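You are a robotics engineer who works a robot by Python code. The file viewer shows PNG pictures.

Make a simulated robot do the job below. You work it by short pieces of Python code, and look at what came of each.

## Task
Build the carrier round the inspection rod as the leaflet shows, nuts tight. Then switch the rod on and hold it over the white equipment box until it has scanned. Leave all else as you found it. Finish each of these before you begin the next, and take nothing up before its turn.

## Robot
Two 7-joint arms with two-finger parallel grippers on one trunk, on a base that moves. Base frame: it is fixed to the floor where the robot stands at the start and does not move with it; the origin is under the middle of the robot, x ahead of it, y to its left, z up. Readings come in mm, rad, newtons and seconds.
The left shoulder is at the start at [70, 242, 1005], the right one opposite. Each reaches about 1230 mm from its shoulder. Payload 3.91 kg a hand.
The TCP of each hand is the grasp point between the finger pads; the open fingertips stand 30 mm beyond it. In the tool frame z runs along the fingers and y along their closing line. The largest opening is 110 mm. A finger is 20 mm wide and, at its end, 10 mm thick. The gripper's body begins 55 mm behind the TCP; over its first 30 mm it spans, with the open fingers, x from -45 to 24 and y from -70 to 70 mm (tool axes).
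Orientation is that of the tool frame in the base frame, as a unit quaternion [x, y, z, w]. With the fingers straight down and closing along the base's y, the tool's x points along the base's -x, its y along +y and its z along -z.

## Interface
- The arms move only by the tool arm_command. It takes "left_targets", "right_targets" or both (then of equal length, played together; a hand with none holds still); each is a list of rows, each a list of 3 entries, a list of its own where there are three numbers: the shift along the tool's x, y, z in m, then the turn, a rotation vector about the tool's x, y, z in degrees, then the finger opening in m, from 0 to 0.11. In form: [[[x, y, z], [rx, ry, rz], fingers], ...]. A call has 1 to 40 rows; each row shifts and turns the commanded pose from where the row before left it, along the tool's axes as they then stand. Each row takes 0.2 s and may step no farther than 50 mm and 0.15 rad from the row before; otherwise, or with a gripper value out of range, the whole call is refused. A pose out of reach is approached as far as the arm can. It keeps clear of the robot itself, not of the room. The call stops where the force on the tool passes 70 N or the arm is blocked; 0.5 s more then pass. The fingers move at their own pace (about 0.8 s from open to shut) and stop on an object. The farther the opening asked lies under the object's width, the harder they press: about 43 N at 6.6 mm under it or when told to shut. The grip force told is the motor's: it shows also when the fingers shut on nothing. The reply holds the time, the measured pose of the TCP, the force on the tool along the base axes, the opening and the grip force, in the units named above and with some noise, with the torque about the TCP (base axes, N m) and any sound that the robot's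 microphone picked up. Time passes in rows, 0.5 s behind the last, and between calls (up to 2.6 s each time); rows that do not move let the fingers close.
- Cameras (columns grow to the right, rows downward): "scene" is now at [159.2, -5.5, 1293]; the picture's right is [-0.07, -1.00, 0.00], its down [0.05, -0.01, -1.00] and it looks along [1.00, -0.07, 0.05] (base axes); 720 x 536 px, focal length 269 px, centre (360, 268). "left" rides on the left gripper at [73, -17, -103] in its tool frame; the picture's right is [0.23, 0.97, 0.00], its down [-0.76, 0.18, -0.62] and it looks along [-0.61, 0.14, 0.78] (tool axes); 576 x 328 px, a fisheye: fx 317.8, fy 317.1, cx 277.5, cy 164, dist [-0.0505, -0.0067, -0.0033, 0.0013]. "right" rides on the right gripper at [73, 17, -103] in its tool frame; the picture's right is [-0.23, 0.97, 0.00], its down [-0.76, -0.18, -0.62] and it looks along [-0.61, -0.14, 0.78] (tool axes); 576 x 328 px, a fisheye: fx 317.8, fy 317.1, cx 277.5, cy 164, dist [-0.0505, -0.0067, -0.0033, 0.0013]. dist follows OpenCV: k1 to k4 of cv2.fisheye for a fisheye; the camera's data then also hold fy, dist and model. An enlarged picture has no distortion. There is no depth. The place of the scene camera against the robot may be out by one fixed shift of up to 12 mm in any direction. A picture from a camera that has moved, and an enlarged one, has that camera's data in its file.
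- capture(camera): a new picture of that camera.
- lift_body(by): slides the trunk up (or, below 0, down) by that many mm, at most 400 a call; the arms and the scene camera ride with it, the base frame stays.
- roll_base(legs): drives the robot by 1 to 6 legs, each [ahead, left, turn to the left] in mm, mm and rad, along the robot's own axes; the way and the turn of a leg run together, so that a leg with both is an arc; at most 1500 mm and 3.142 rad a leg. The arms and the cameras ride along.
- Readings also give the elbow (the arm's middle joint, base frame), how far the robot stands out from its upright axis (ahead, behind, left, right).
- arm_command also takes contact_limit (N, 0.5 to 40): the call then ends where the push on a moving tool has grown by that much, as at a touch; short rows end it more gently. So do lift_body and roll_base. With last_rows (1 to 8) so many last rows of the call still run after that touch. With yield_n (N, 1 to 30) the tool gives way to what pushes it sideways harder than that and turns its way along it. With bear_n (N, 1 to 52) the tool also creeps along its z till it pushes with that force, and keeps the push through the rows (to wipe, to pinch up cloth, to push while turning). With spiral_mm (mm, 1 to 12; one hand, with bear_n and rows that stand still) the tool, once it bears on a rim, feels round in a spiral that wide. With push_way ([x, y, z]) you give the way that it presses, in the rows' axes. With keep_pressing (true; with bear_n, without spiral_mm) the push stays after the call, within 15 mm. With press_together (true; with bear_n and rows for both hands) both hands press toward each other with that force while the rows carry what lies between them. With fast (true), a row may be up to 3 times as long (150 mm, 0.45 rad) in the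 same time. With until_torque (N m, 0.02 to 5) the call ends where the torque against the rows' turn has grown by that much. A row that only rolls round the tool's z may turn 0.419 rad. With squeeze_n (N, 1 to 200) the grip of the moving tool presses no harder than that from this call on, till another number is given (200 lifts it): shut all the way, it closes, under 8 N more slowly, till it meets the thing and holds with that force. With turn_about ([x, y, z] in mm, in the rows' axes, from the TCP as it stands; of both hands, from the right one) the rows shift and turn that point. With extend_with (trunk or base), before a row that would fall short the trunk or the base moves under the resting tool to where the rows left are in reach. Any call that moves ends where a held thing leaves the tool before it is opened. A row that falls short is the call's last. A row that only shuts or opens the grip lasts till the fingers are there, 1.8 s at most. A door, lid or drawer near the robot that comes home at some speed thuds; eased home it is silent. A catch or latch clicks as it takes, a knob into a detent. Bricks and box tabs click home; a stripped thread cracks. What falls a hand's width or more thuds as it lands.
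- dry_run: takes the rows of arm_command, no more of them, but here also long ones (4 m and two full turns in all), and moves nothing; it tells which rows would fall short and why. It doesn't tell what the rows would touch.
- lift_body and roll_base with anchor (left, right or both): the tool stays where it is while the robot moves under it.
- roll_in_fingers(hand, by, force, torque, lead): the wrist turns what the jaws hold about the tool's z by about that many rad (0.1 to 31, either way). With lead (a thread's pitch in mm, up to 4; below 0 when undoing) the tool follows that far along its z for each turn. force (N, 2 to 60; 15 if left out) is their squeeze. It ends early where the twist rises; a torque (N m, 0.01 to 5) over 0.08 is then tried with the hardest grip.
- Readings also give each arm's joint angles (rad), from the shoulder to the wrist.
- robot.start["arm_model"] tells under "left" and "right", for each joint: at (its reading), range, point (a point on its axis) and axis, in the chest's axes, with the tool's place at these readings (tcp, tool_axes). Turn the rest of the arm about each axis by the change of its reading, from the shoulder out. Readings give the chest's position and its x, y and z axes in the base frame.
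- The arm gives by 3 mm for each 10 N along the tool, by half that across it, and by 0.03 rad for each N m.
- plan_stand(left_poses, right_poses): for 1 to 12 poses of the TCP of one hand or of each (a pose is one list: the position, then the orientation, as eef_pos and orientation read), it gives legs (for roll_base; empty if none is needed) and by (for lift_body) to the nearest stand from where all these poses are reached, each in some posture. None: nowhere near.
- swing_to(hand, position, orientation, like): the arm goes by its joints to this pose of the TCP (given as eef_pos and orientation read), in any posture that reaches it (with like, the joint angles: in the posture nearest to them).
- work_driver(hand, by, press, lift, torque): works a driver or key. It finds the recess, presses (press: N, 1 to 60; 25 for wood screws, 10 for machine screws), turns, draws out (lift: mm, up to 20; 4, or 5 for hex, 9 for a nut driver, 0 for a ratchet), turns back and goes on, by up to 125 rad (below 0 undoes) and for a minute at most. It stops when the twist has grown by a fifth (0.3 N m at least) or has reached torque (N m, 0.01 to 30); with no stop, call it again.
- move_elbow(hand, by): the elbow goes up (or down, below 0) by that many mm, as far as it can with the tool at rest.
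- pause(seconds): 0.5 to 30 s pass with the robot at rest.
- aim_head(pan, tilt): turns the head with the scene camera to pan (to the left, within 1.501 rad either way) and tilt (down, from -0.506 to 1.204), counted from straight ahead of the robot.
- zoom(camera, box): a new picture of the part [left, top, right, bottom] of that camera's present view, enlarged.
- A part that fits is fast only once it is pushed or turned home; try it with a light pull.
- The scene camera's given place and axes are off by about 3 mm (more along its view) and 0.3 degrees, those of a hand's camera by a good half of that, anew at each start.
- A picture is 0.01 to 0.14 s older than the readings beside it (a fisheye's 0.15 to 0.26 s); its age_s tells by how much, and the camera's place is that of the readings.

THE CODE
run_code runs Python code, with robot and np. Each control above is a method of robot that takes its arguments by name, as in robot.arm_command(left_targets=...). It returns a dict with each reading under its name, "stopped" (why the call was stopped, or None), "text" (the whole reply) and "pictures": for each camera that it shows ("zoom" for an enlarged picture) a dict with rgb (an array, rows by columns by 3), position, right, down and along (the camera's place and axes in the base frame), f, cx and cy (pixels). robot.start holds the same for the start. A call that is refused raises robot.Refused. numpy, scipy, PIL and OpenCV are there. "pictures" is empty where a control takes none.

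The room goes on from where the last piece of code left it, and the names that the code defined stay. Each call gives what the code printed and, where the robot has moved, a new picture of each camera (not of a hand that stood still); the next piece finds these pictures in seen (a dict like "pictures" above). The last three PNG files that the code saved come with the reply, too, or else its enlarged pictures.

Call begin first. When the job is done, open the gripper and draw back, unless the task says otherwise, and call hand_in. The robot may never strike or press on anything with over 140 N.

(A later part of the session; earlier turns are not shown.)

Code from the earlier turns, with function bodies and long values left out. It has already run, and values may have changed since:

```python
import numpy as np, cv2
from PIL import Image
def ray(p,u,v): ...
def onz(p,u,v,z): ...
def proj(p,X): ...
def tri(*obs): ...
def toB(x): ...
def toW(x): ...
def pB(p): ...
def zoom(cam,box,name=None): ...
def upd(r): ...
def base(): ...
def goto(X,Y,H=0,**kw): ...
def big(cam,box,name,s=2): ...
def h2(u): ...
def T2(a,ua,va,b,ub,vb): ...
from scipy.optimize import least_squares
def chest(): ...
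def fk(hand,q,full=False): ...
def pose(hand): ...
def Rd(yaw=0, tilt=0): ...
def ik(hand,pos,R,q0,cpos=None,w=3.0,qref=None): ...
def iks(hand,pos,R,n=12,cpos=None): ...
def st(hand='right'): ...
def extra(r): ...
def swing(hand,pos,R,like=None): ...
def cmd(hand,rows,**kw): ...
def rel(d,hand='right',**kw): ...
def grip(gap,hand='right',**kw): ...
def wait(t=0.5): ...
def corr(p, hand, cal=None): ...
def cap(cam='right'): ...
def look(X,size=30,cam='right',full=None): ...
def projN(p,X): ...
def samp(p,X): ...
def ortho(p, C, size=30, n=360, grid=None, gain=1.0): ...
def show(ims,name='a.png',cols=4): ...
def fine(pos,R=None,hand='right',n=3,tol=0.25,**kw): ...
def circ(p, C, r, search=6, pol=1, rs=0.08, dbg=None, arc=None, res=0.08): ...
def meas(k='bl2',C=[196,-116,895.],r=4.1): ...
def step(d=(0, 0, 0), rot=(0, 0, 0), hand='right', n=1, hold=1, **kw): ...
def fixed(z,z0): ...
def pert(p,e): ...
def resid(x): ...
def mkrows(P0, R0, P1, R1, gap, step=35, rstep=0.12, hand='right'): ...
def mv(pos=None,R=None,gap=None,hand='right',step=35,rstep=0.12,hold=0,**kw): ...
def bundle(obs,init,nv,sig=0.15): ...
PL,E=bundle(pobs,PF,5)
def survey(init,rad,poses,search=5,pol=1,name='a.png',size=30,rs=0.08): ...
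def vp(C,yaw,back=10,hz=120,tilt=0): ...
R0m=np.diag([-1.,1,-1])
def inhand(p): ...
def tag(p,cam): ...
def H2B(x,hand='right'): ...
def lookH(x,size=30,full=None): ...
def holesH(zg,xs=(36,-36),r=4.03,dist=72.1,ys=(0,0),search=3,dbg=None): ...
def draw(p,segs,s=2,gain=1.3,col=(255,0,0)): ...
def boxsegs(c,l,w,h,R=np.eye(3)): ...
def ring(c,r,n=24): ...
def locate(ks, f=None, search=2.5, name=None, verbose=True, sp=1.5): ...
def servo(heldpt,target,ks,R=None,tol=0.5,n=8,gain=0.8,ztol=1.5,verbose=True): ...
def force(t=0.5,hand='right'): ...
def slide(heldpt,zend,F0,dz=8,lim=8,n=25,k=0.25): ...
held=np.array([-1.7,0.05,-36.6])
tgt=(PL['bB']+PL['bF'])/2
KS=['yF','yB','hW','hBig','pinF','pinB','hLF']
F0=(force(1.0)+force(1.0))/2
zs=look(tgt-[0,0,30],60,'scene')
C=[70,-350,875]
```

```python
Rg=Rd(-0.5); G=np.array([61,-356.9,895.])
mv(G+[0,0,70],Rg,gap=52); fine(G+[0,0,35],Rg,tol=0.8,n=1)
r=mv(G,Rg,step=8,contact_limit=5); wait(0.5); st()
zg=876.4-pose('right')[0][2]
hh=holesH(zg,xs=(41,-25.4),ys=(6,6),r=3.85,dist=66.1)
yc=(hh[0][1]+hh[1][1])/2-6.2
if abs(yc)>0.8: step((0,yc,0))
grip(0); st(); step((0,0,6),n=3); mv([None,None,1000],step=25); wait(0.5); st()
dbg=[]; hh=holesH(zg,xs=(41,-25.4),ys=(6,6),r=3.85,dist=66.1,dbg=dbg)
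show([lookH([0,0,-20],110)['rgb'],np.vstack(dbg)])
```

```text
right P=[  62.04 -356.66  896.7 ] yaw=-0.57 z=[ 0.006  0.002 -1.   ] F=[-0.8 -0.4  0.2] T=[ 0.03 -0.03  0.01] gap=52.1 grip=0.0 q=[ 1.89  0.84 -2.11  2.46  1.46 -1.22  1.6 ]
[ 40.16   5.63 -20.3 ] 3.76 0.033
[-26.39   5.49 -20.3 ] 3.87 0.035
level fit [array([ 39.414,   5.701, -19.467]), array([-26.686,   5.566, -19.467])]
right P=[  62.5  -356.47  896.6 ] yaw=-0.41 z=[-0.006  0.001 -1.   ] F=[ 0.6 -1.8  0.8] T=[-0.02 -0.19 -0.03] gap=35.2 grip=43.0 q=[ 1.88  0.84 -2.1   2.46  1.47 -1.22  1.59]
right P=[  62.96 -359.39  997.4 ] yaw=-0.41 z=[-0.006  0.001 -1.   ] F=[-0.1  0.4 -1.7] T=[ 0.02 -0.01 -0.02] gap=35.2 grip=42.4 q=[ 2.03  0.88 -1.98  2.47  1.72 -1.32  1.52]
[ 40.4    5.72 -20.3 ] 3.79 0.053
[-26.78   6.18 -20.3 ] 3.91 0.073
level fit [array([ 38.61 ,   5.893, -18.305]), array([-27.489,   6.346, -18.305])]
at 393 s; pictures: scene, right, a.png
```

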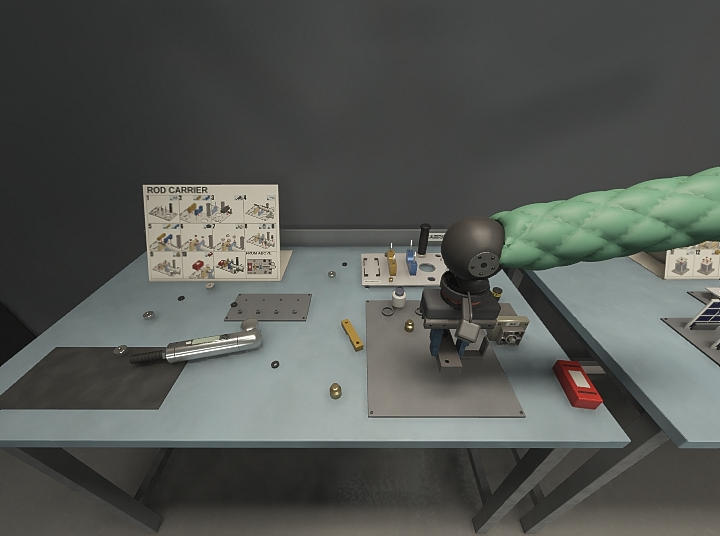

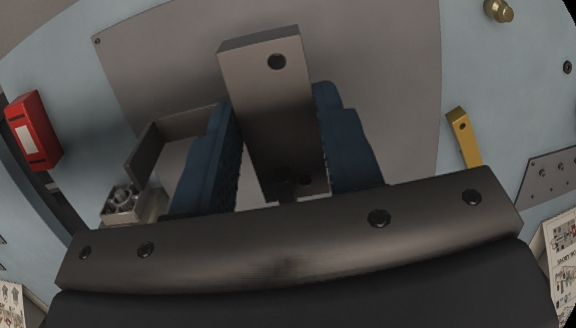

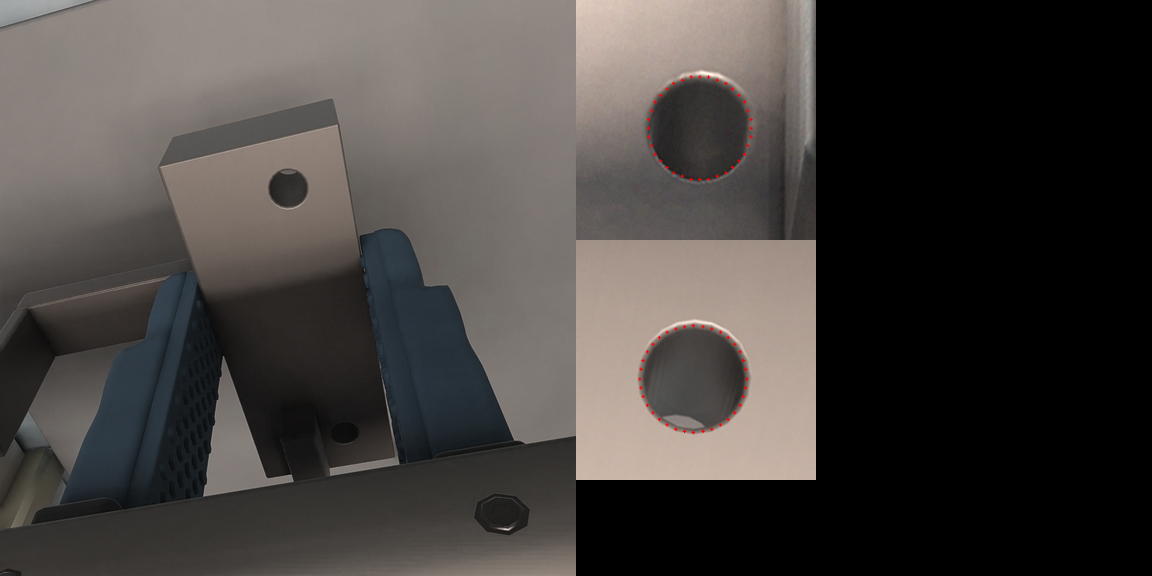

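```python
held=np.array([6.05,6.1,-39.7]); tgt=(PL['pinB']+PL['pinF'])/2
Rt=Rd(0.6)
mv([200,-420,1050],Rt); mv([470,-489,1040],Rt); fine(tgt+[0,0,45]-held,Rt,tol=1,n=1); wait(0.5); st()
KS=['bF','bB','yF','yB','hBig','hW']
locate(KS,name='b.png')
zs=look(tgt,60,'scene'); Image.fromarray(zs['rgb']).save('a.png')
```

```text
right P=[ 488.4  -488.91  961.9 ] yaw=0.57 z=[-0.006 -0.002 -1.   ] F=[-0.3  0.3 -1.8] T=[-0.01 -0.03 -0.04] gap=35.2 grip=42.8 q=[ 1.84  0.7  -1.99  1.45  1.81 -1.36  0.67]
bF [-0.69 -0.14] 2.11 0.053 
bB [-0.43  0.18] 1.98 0.013 
yF out of view
yB [-0.65 -0.1 ] 1.97 0.012 
hBig [-0.84 -0.62] 27.8 0.073 
hW out of view
e [ 0.79  0.47 -0.43  0.63 -0.36 -0.39] n 4
at 400 s; pictures: scene, right, b.png, a.png
```

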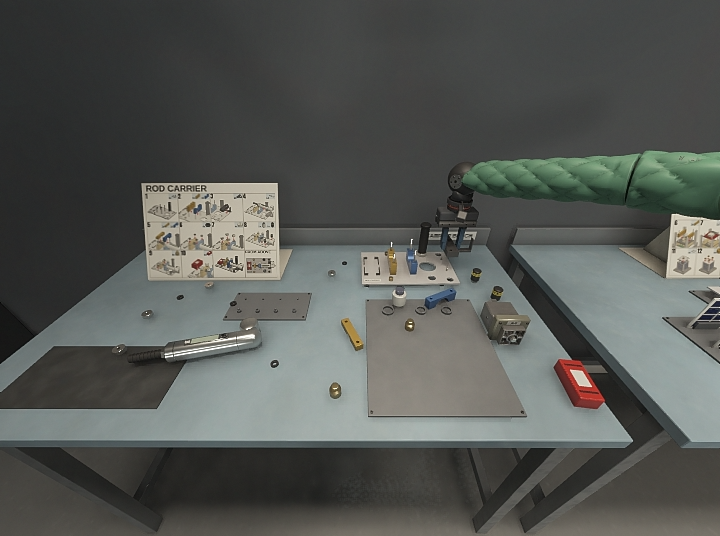

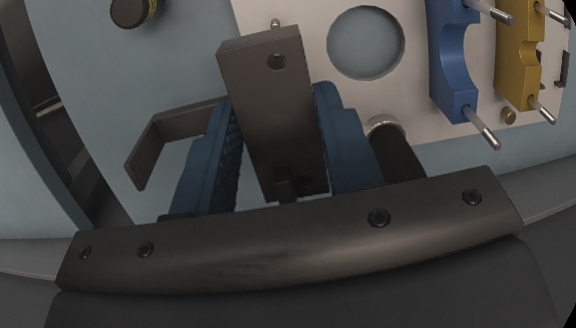

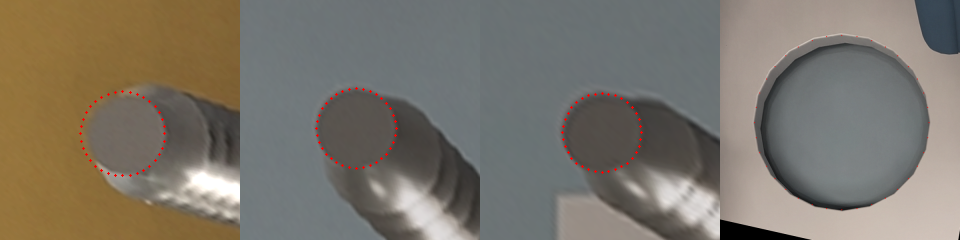

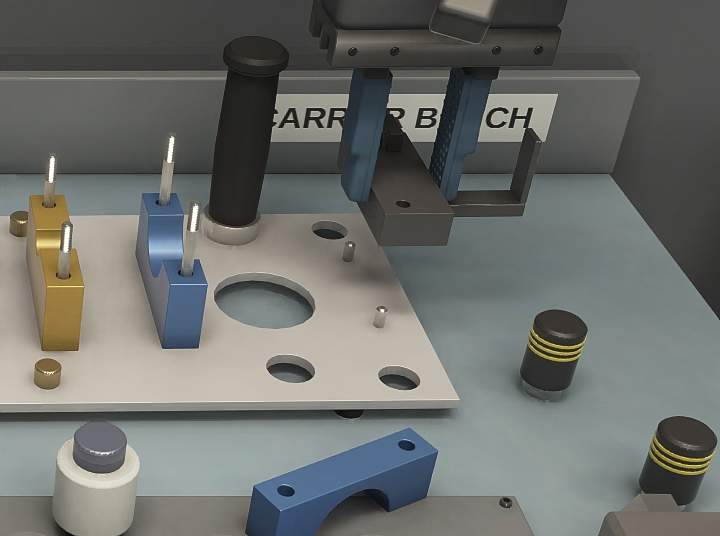

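```python
mv(tgt+[0,0,6]-held,Rt,step=10,contact_limit=5)
ok=servo(held,tgt+[0,0,2.5],['bF','bB','yB','hBig'],Rt); st()
F0=(force(1.0)+force(1.0))/2; print(F0)
r=step((0,0,-8),n=4,hold=0,contact_limit=5); print(H2B(held))
if H2B(held)[2]<875: print(slide(held,865.5,F0,dz=5))
st()
zs=look(tgt,60,'scene'); Image.fromarray(zs['rgb']).save('a.png')
```

```text
err [-0.15 -1.84 -1.86] rot [-0.46 -0.04  0.06] e [ 1.32  1.25 -0.98]
err [-0.37  0.7  -3.78] rot [ 0.06 -0.05  0.  ] e [0.49 0.49 0.1 ]
err [ 0.32 -0.27 -0.67] rot [ 0.1  -0.08 -0.04] e [0.39 0.51 0.09]
right P=[ 487.73 -489.86  920.5 ] yaw=0.66 z=[-0.002 -0.001 -1.   ] F=[-0.5 -0.3 -2.2] T=[-0.01  0.01  0.  ] gap=35.2 grip=42.5 q=[ 1.8   0.7  -2.    1.45  1.78 -1.31  0.68]
[ 0.266  0.601 -1.4  ]
[ 492.744 -484.017  871.483]
  z 871.8 [ 492.8 -483.9] F [-0.2 -0.7 -0.5]
  z 866.6 [ 493.8 -483.5] F [-0.8 -0.3 -0.1]
  z 865.1 [ 494.1 -483.9] F [-0.6 -3.5  5.5]
True
right P=[ 488.34 -489.92  904.9 ] yaw=0.57 z=[-0.005 -0.004 -1.   ] F=[-0.4 -2.9  4.1] T=[-0.01  0.15  0.04] gap=35.2 grip=43.2 q=[ 1.78  0.7  -2.    1.44  1.77 -1.3   0.67]
at 412 s; pictures: scene, right, a.png
```

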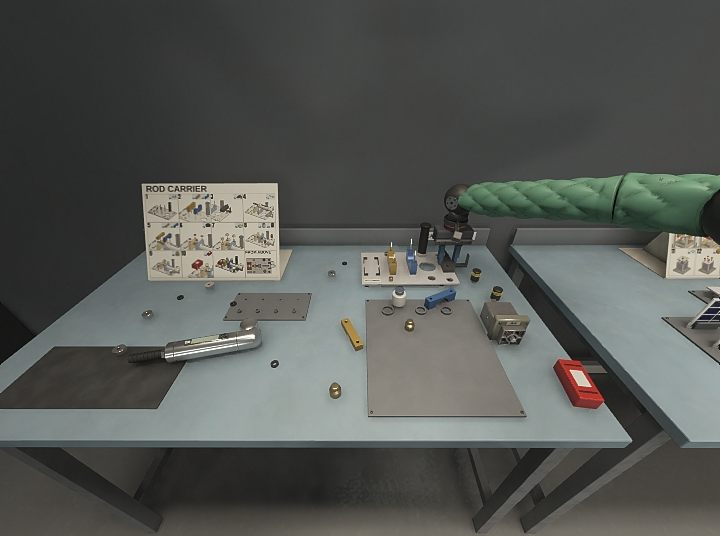

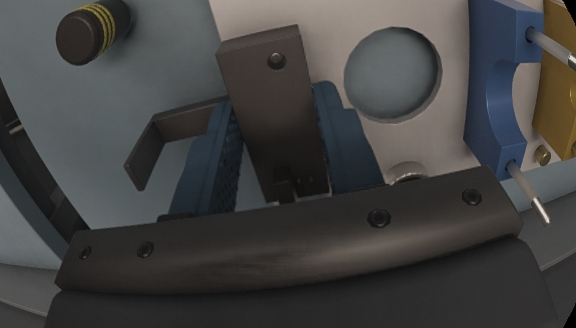

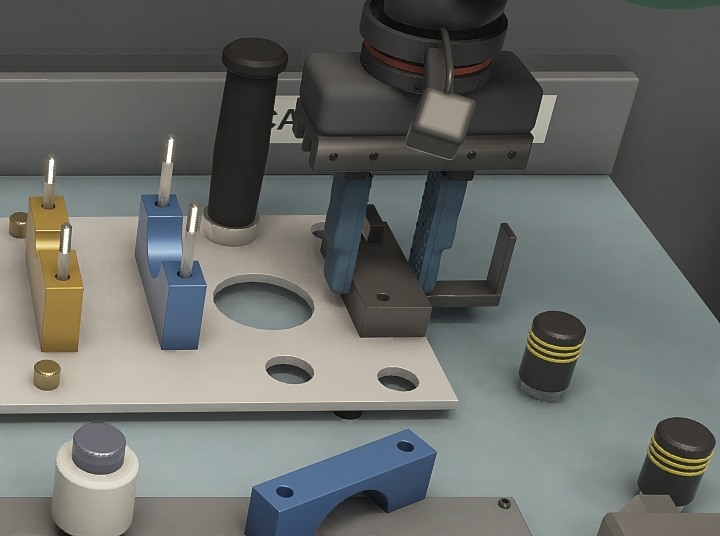

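```python
grip(52); mv([None,None,1040],step=15); grip(110)
fs=[]
for pos,yaw in [([460,-520,1040],0),([487,-500,1040],-90),([487,-490,1040],90)]:
    mv(pos,Rd(yaw)); wait(0.6); f=cap(); fs.append((f,look([495,-520,890],130,full=f)))
show([np.clip(z['rgb']*1.4,0,255).astype(np.uint8) for f,z in fs])
mv([400,-480,1060],Rd(0))
```

```text
at 431 s; pictures: scene, right, a.png
```

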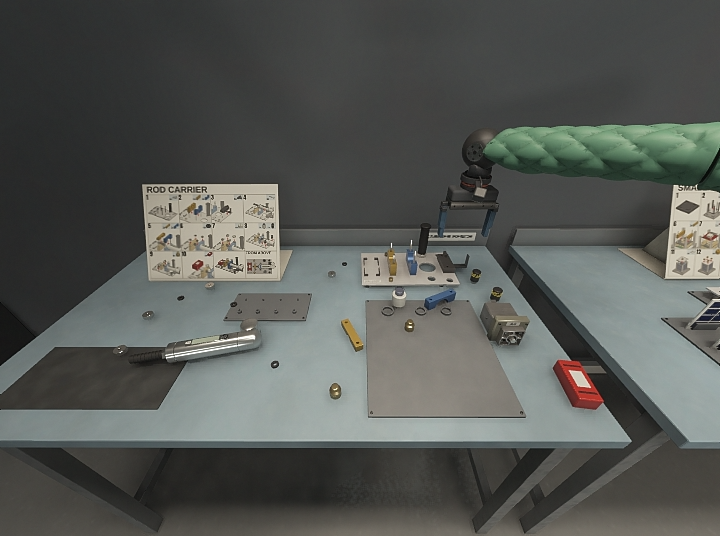

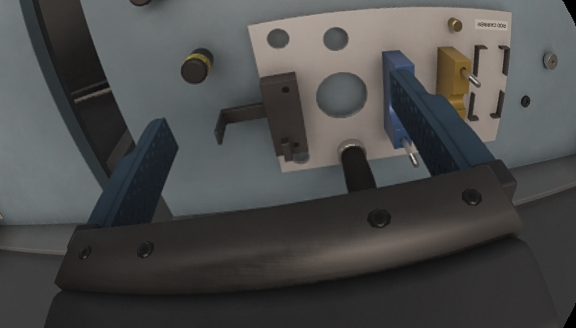

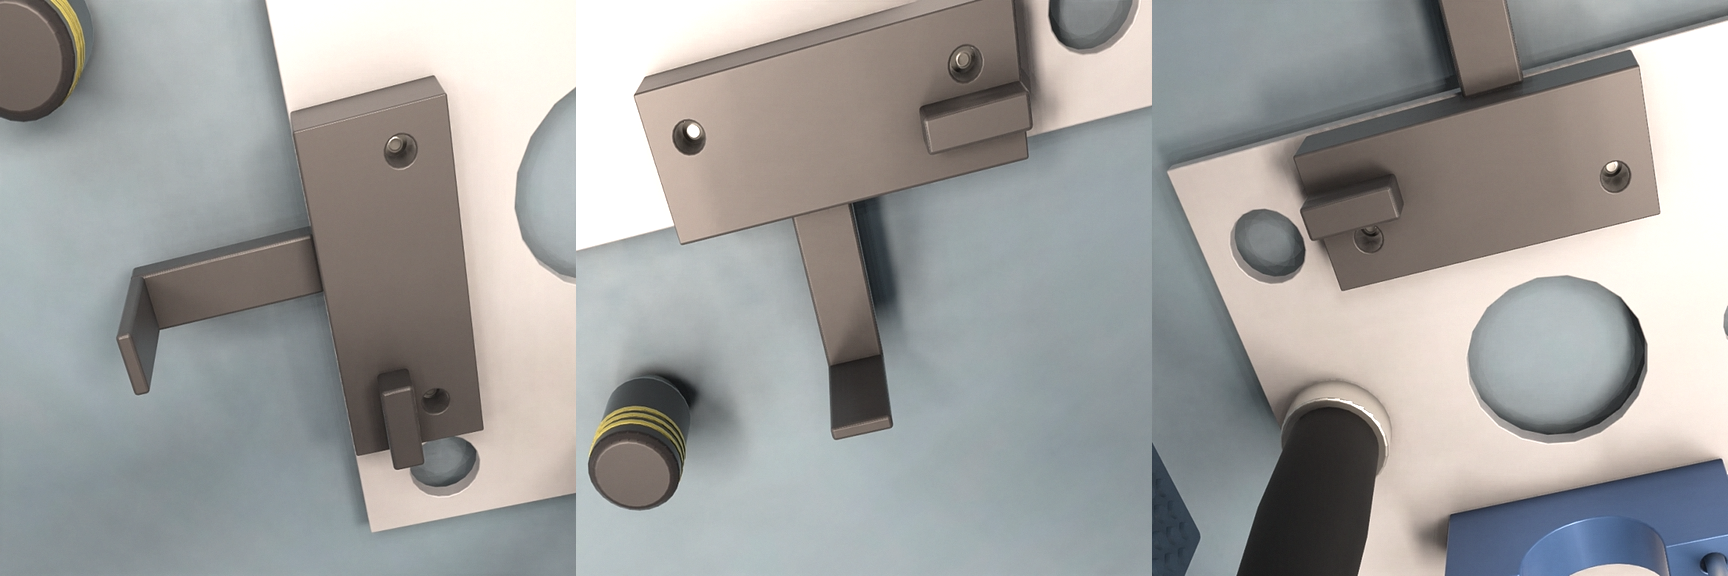

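```python
a,b,c=[z for f,z in fs]
print('stop inner top near',tri((a,130,335),(b,832-576,428)))
print('stop inner top far',tri((a,149,391),(b,890-576,417)))
print('stop inner bottom near',tri((a,145,279),(b,830-576,366)))
print('post top',tri((a,382,383),(b,929-576,151),(c,1397-1152,189)), tri((a,423,465),(b,1028-576,94),(c,1311-1152,240)))
print('block',tri((a,294,131),(b,682-576,243),(c,1638-1152,67)),tri((a,446,93),(b,636-576,95),(c,1659-1152,213)))
mv([250,-300,1100],Rd(0))
goto(-440,200)
mv([130,110,1080],Rd(0)); wait(0.6); st()
f=cap(); zs=look([190,110,875],260,'scene')
show([ortho(f,[190,110,873],340,720,grid=20,gain=1.2),zs['rgb']])
```

```text
stop inner top near (array([ 481.176, -554.23 ,  911.226]), array([0.46, 0.46]))
stop inner top far (array([ 496.142, -554.212,  911.358]), array([0.15, 0.15]))
stop inner bottom near (array([ 481.327, -553.627,  875.604]), array([0.35, 0.35]))
post top (array([ 514.999, -496.941,  896.732]), array([1.34, 1.57, 1.72])) (array([ 538.879, -490.071,  899.78 ]), array([0.96, 0.66, 0.91]))
block (array([ 452.219, -507.31 ,  886.864]), array([1.02, 0.79, 1.05])) (array([ 452.146, -472.303,  886.718]), array([0.9 , 0.82, 1.08]))
base [-441.619  209.66    -0.006]
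right P=[ 129.32  110.67 1080.9 ] yaw=-0.00 z=[-0.001  0.002 -1.   ] F=[ 0.2 -0.5  0.4] T=[-0.02 -0.03 -0.01] gap=110.0 grip=0.1 q=[ 2.08  0.73 -1.87  2.23  1.89 -1.39  1.4 ]
at 438 s; pictures: scene, right, left, a.png
```

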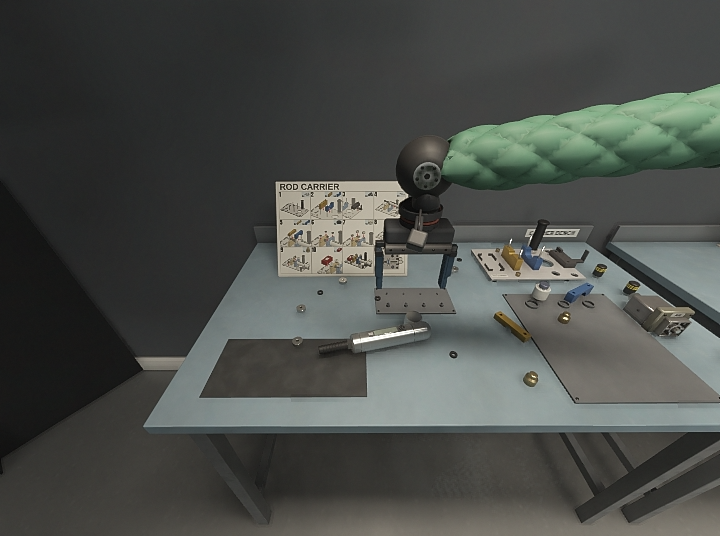

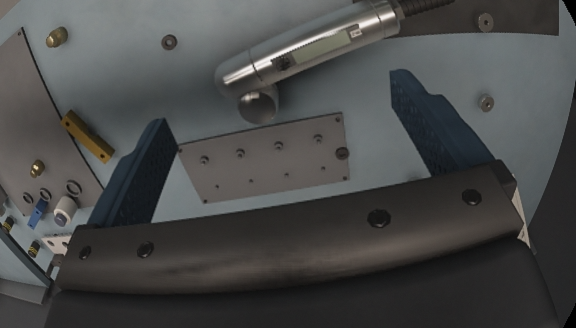

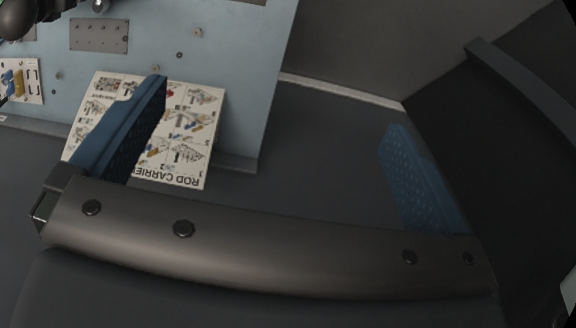

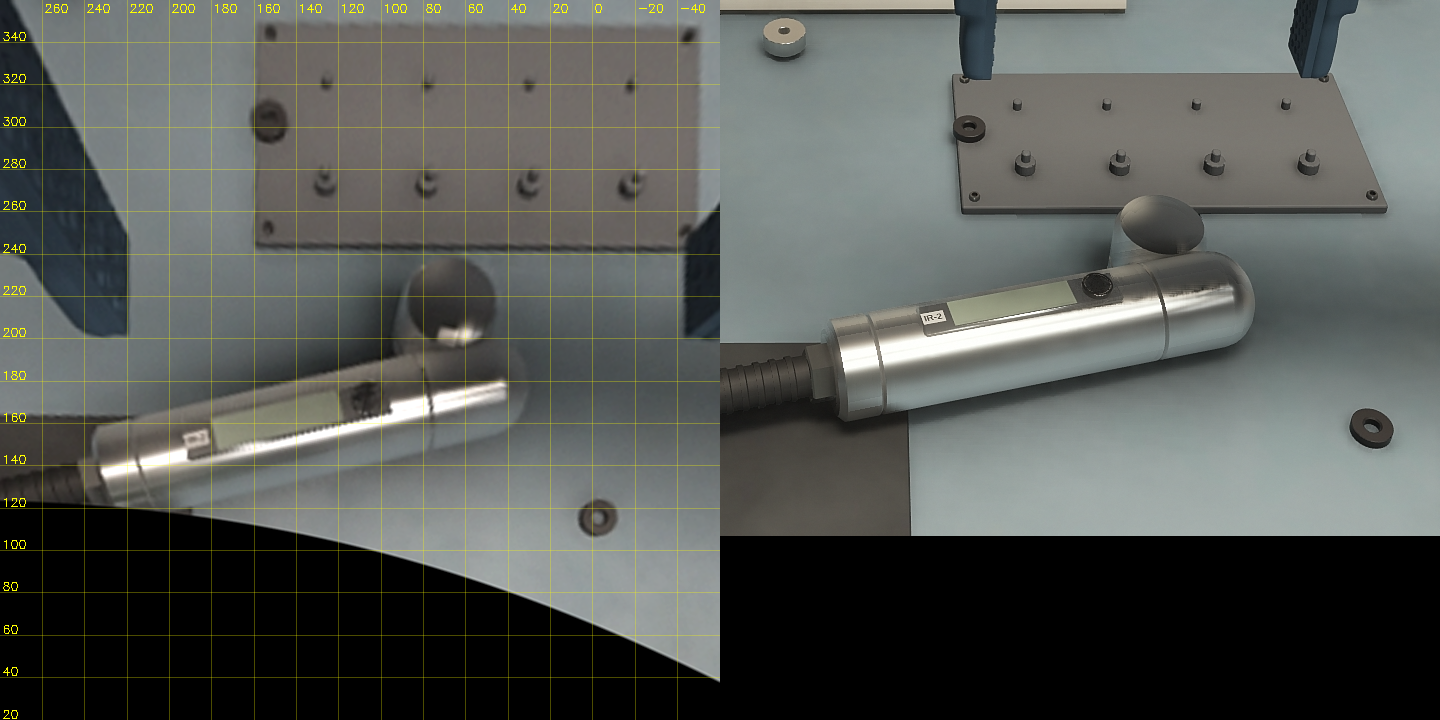

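```python
rv=[]
C=np.array([160,135,890.])
for pos,R in [vp(C,10,40,150),vp(C,-75,-10,170),vp(C,100,10,170),vp(C,170,30,150)]:
    mv(pos,R); wait(0.6); f=cap(); rv.append((f,look(C,110,full=f),look([190,60,885],90,full=f),look([135,265,875],120,full=f)))
st()
show([np.clip(v[1]['rgb']*1.2,0,255).astype(np.uint8) for v in rv],cols=2)
show([np.clip(v[2]['rgb']*1.2,0,255).astype(np.uint8) for v in rv],'b.png',cols=2)
show([v[0]['rgb'] for v in rv],'c.png',cols=2)
```

```text
right P=[ 188.76  130.55 1037.5 ] yaw=169.67 z=[ 0.004  0.    -1.   ] F=[0.1 0.6 0.4] T=[0.02 0.04 0.05] gap=110.0 grip=0.0 q=[ 1.82  0.7  -1.69  2.11  1.74 -1.51 -1.57]
at 452 s; pictures: scene, right, a.png, b.png, c.png
```

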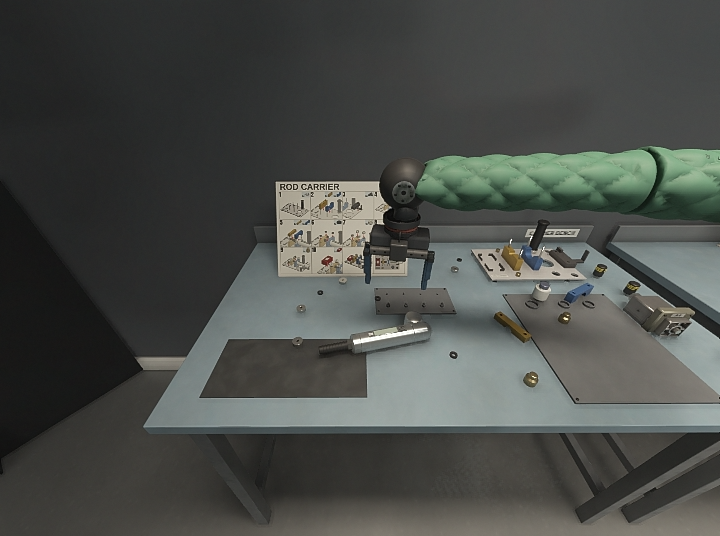

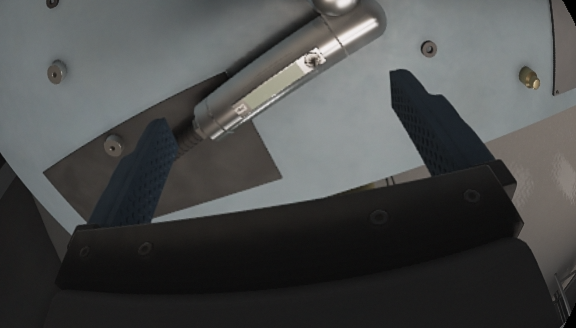

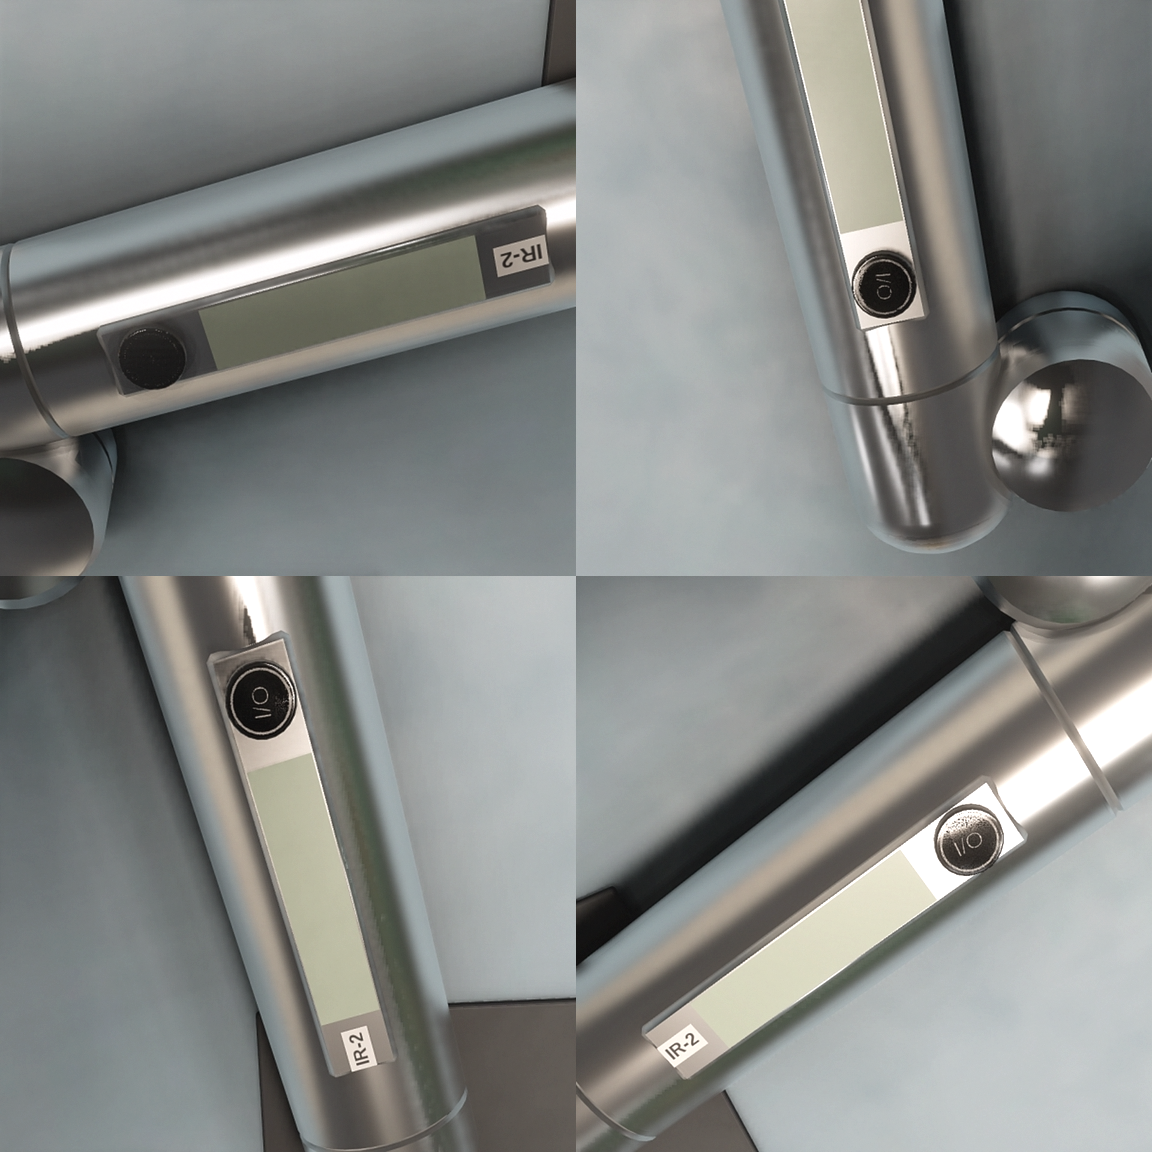

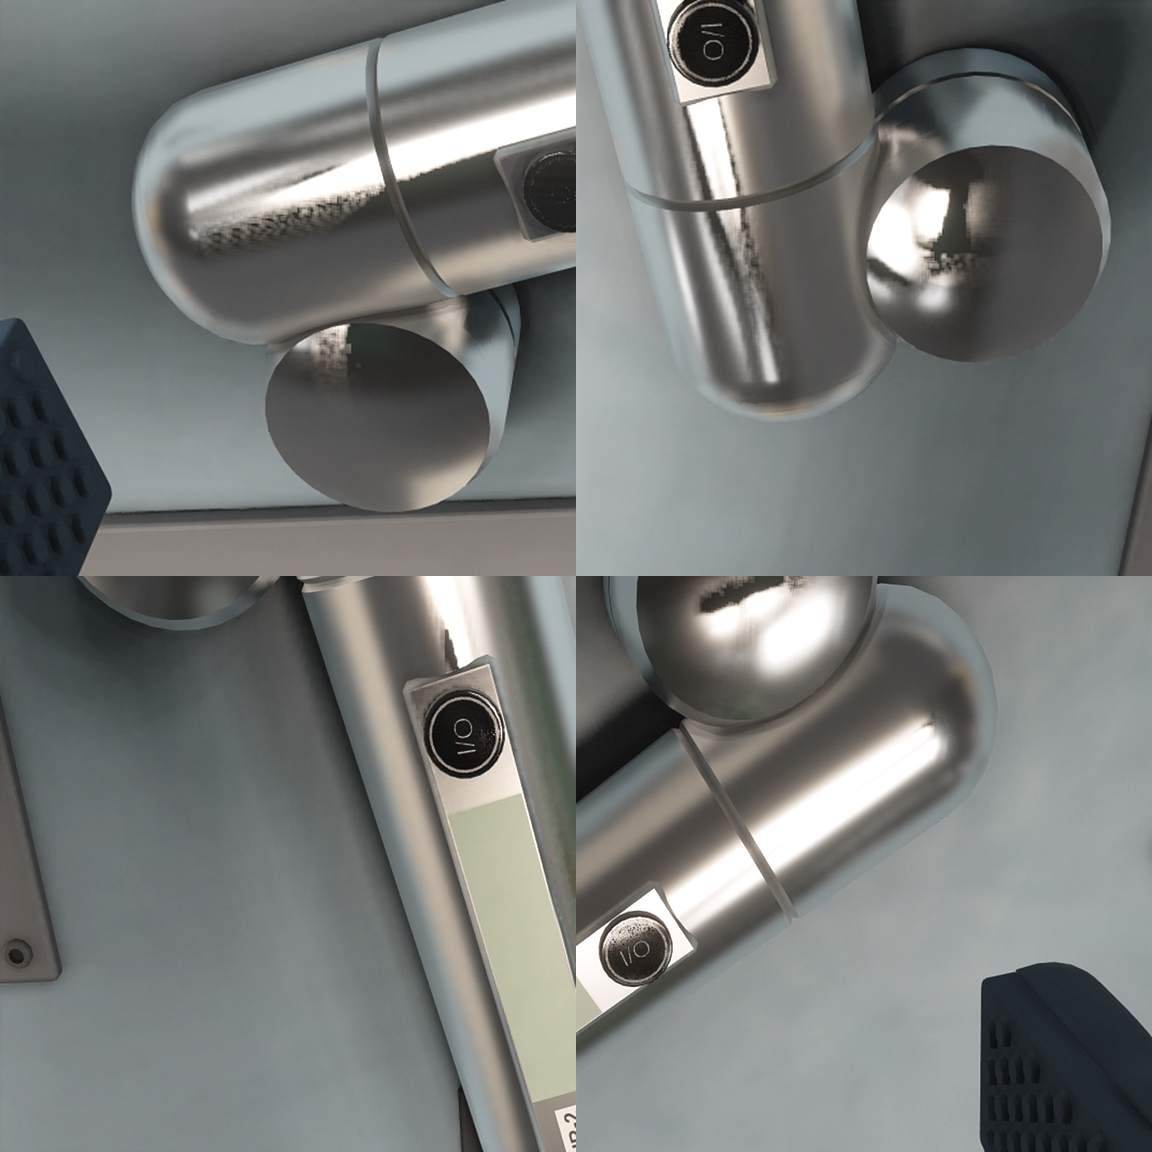

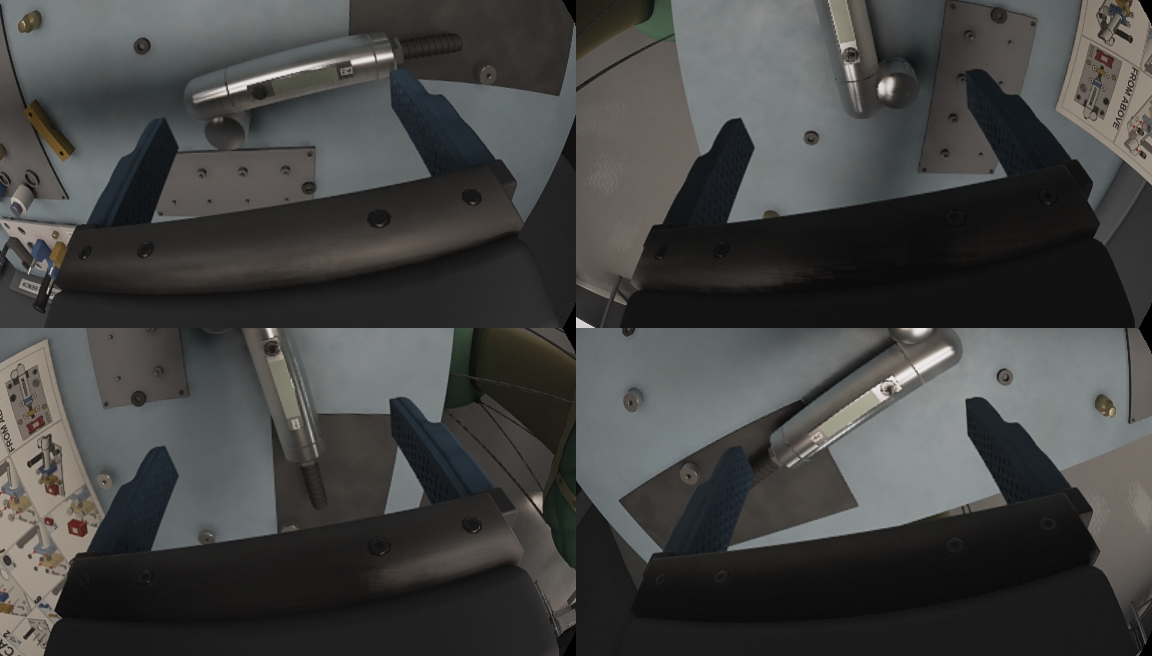

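```python
def M(i,u,v,j=1): return (rv[i][j],u-576*(i%2),v-576*(i//2))
D={'bm':[(0,199,311),(1,842,233),(2,310,753),(3,936,896)],'bp':[(0,217,371),(1,903,222),(2,247,772),(3,901,849)],
'lm':[(0,475,236),(2,379,1013),(3,725,1047)],'lp':[(0,486,299),(2,324,1026),(3,693,1005)],'btn':[(0,153,359),(1,885,286),(2,261,703),(3,968,841)]}
ob=[];ini={}
for k,l in D.items():
    ini[k]=tri(*[M(*x) for x in l])[0]
    for x in l: p_,u,v=M(*x); ob.append((k,x[0],p_,np.array([u,v])))
DD,E=bundle(ob,ini,4,sig=0.2); print(DD,E[:,:3])
sil=[(0,0,247),(0,300,160),(0,570,79),(0,115,427),(0,300,380),(0,570,308),(1,722,0),(1,820,375),(1,944,0),(1,997,340),(2,120,577),(2,298,1130),(2,351,577),(2,466,1090),(3,580,960),(3,1005,632),(3,660,1135),(3,1118,815)]
nose=[(0,133,190),(0,150,130),(0,150,270),(0,190,318),(1,790,421),(1,720,403),(1,860,392),(3,997,700),(3,975,630),(3,975,785)]
def rr(x,j=1):
    p_,u,v=M(*x,j); return ray(pert(p_,E[x[0]]),u,v)
def fn(x):
    c=x[:3]; a=np.array([np.cos(x[3])*np.cos(x[4]),np.sin(x[3])*np.cos(x[4]),np.sin(x[4])]); out=[]
    for s in sil:
        o_,d=rr(s); n=np.cross(d,a); out.append(abs((o_-c)@n)/np.linalg.norm(n)-x[5])
    for s in nose:
        o_,d=rr(s,2); out.append(np.linalg.norm(np.cross(c-o_,d))-x[5])
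    return np.array(out)
so=least_squares(fn,[178,60,874,np.radians(-77),0,22],loss='soft_l1',f_scale=0.3); print(so.x,np.degrees(so.x[3:5]),so.fun.round(1))
x=so.x; NC=x[:3]; AX=np.array([np.cos(x[3])*np.cos(x[4]),np.sin(x[3])*np.cos(x[4]),np.sin(x[4])])
for k,v in DD.items():
    w=v-NC; s=w@AX; w=w-s*AX; side=np.cross([0,0,1],AX); print(k,round(s,1),round(w@side,2),round(w[2],2))
```

```text
rms 0.1468034844836454
{'bm': array([155.139, 119.391, 896.933]), 'bp': array([167.82 , 122.261, 898.329]), 'lm': array([141.855, 174.382, 898.803]), 'lp': array([154.313, 176.476, 899.779]), 'btn': array([164.236, 109.347, 899.105])} [[-0.178  1.115 -0.247]
 [ 0.183 -0.337  0.073]
 [ 0.076  0.058 -0.505]
 [-0.065 -0.429  0.891]]
[177.211  54.859 874.18   -1.336  -0.018  21.951] [-76.558  -1.007] [ 0.2 -0.1  0.2  0.1  0.3 -0.  -0.4 -0.4  0.3 -0.2 -0.1 -0.2  0.1 -0.1
  0.2 -0.5  0.4 -0.2  0.2  1.   0.1  0.4 -0.1 -0.5  0.1 -0.4 -0.3  0.2]
bm -68.3 -6.46 21.55
bp -68.2 6.53 22.95
lm -124.9 -6.6 22.43
lp -124.0 6.0 23.42
btn -56.4 0.05 23.93
at 452 s; pictures: none, as the robot has not moved
```

```python
Rg=Rd(-76.56,-1.0); SG=-64
G=NC+SG*AX-Rg[:,2]*20
mv([170,120,1040],Rd(50)); mv(G+[0,0,100],Rg,gap=66); fine(G+[0,0,45],Rg,tol=0.8,n=1); st()
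r=mv(G,Rg,step=8,contact_limit=5); wait(0.5); st()
def rodfeat(zg,xg,dbg=None):
    z=lookH([xg,0,zg],40); X,r_,e=circ(z,np.array([xg,0,zg]),7.0,search=3,dbg=dbg,rs=0.1); print('btn',X.round(2),round(r_,2),round(e,3)); return X
P,R=pose('right'); b=R0m@R.T@(DD['btn']-P); print(b)
dbg=[];rodfeat(b[2],b[0],dbg)
z=lookH([10,0,-10],120); show([z['rgb'],dbg[0]])
```

```text
right P=[163.56 117.78 940.7 ] yaw=-76.76 z=[-0.004  0.018 -1.   ] F=[0.6 0.  0.1] T=[ 0.    0.01 -0.01] gap=66.4 grip=0.0 q=[ 1.96  0.67 -2.05  2.18  1.7  -1.19  2.75]
right P=[161.63 115.61 895.8 ] yaw=-76.26 z=[-0.002  0.016 -1.   ] F=[-0.3 -0.2 -0.1] T=[0.03 0.   0.02] gap=66.4 grip=0.0 q=[ 1.91  0.66 -2.09  2.18  1.62 -1.15  2.77]
[6.652 1.054 3.41 ]
btn [ 5.34 -0.42  3.41] 6.81 0.033
at 465 s; pictures: scene, right, a.png
```

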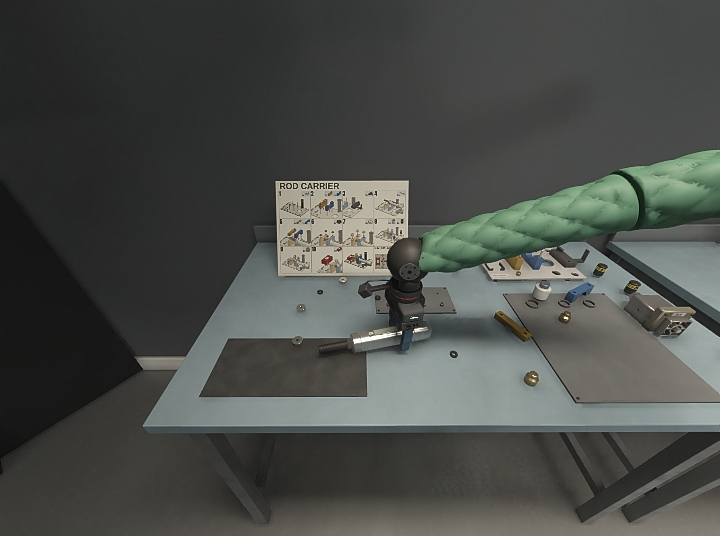

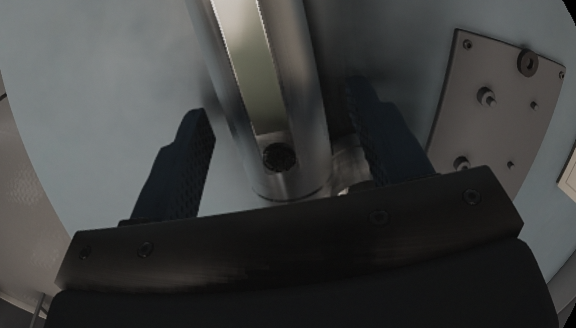

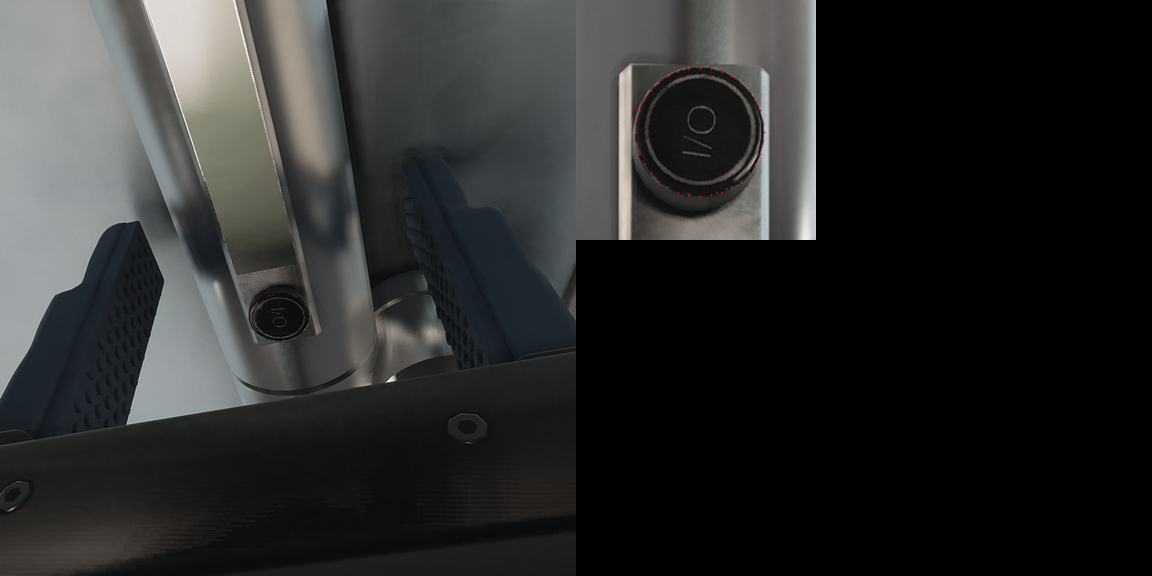

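```python
grip(0); st(); dbg=[]; rodfeat(3.0,5.5,dbg)
step((0,0,10),n=5); wait(0.5); st(); rodfeat(3.0,5.5,dbg)
mv([None,None,1060],step=20); mv(None,Rd(-76)); print(force(1.0)); st(); bt=rodfeat(3.0,5.5,dbg)
z=lookH([-10,0,-10],120); P,R=pose('right'); zs=look(P-[0,-15,20],240,'scene'); show([z['rgb'],zs['rgb']])
```

```text
right P=[161.28 115.5  895.6 ] yaw=-76.40 z=[ 0.002  0.016 -1.   ] F=[-0.9  1.2  0.3] T=[-0.07 -0.02  0.06] gap=43.5 grip=43.1 q=[ 1.9   0.66 -2.09  2.18  1.61 -1.15  2.77]
btn [ 5.67 -0.1   3.  ] 6.85 0.031
right P=[162.61 113.9  908.3 ] yaw=-76.29 z=[ 0.     0.016 -1.   ] F=[-0.4  0.2 -4.1] T=[-0.06  0.07 -0.02] gap=43.5 grip=43.2 q=[ 1.92  0.66 -2.08  2.18  1.63 -1.16  2.77]
btn [ 5.64 -0.09  3.  ] 6.87 0.03
[-0.543 -0.475 -4.2  ]
right P=[ 162.42  113.95 1059.1 ] yaw=-76.29 z=[-0.002  0.006 -1.   ] F=[-0.5 -0.5 -4.2] T=[-0.06  0.03 -0.02] gap=43.5 grip=42.8 q=[ 2.09  0.7  -1.96  2.17  1.88 -1.32  2.68]
btn [ 5.6  -0.07  3.  ] 6.91 0.038
at 472 s; pictures: scene, right, a.png
```

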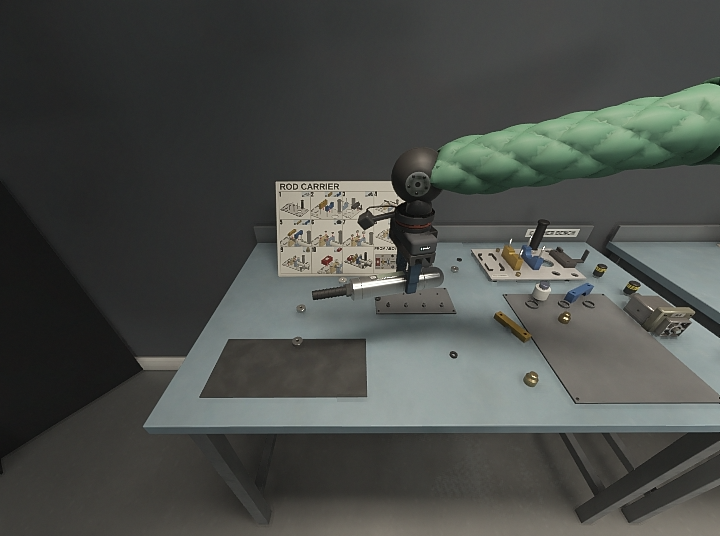

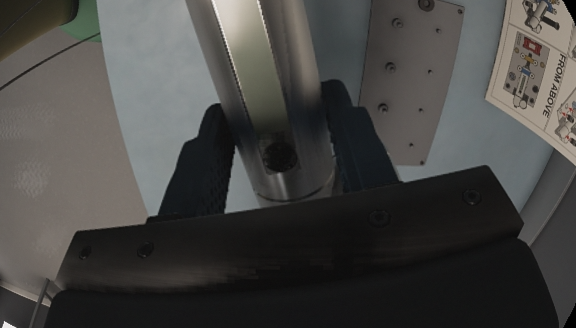

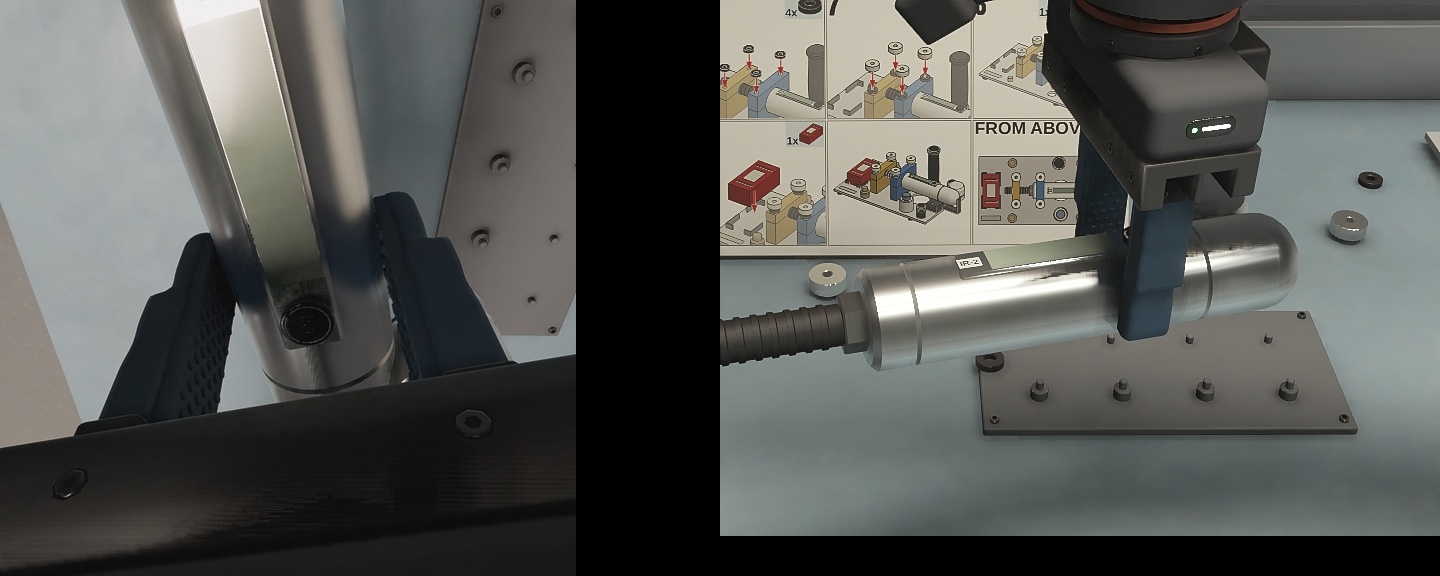

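```python
goto(-420,-200)
held=np.array([5.8,0,-21.1]); tgt=np.array([487.3,-474.0,907.5]); Rt=Rd(-89.73)
mv([330,-440,1080],Rt,step=25); mv(tgt+[0,0,130]-held,Rt,step=20); fine(tgt+[0,0,62]-held,Rt,tol=1,n=1,step=15,contact_limit=5); wait(0.5); st()
locate(['hW','hLF','hLB'],name='b.png')
zs=look([487,-430,930],230,'scene'); Image.fromarray(cv2.resize(zs['rgb'],None,fx=1.6,fy=1.6,interpolation=cv2.INTER_CUBIC)).save('a.png')
```

```text
base [-422.639 -200.994    0.006]
right P=[ 481.98 -473.19  993.  ] yaw=-89.49 z=[-0.    -0.002 -1.   ] F=[-0.1  0.1 -3.6] T=[-0.05  0.02  0.01] gap=43.5 grip=43.1 q=[ 1.91  0.7  -2.03  1.48  1.85 -1.36  2.27]
hW [1.97 0.43] 12.18 0.079 DROP
hLF [ 0.23 -0.26] 10.7 0.049 
hLB [ 1.34 -0.33] 10.64 0.034 
e [-0.85 -0.28 -1.65 -0.01  0.06  0.38] n 2
at 484 s; pictures: scene, right, left, b.png, a.png
```

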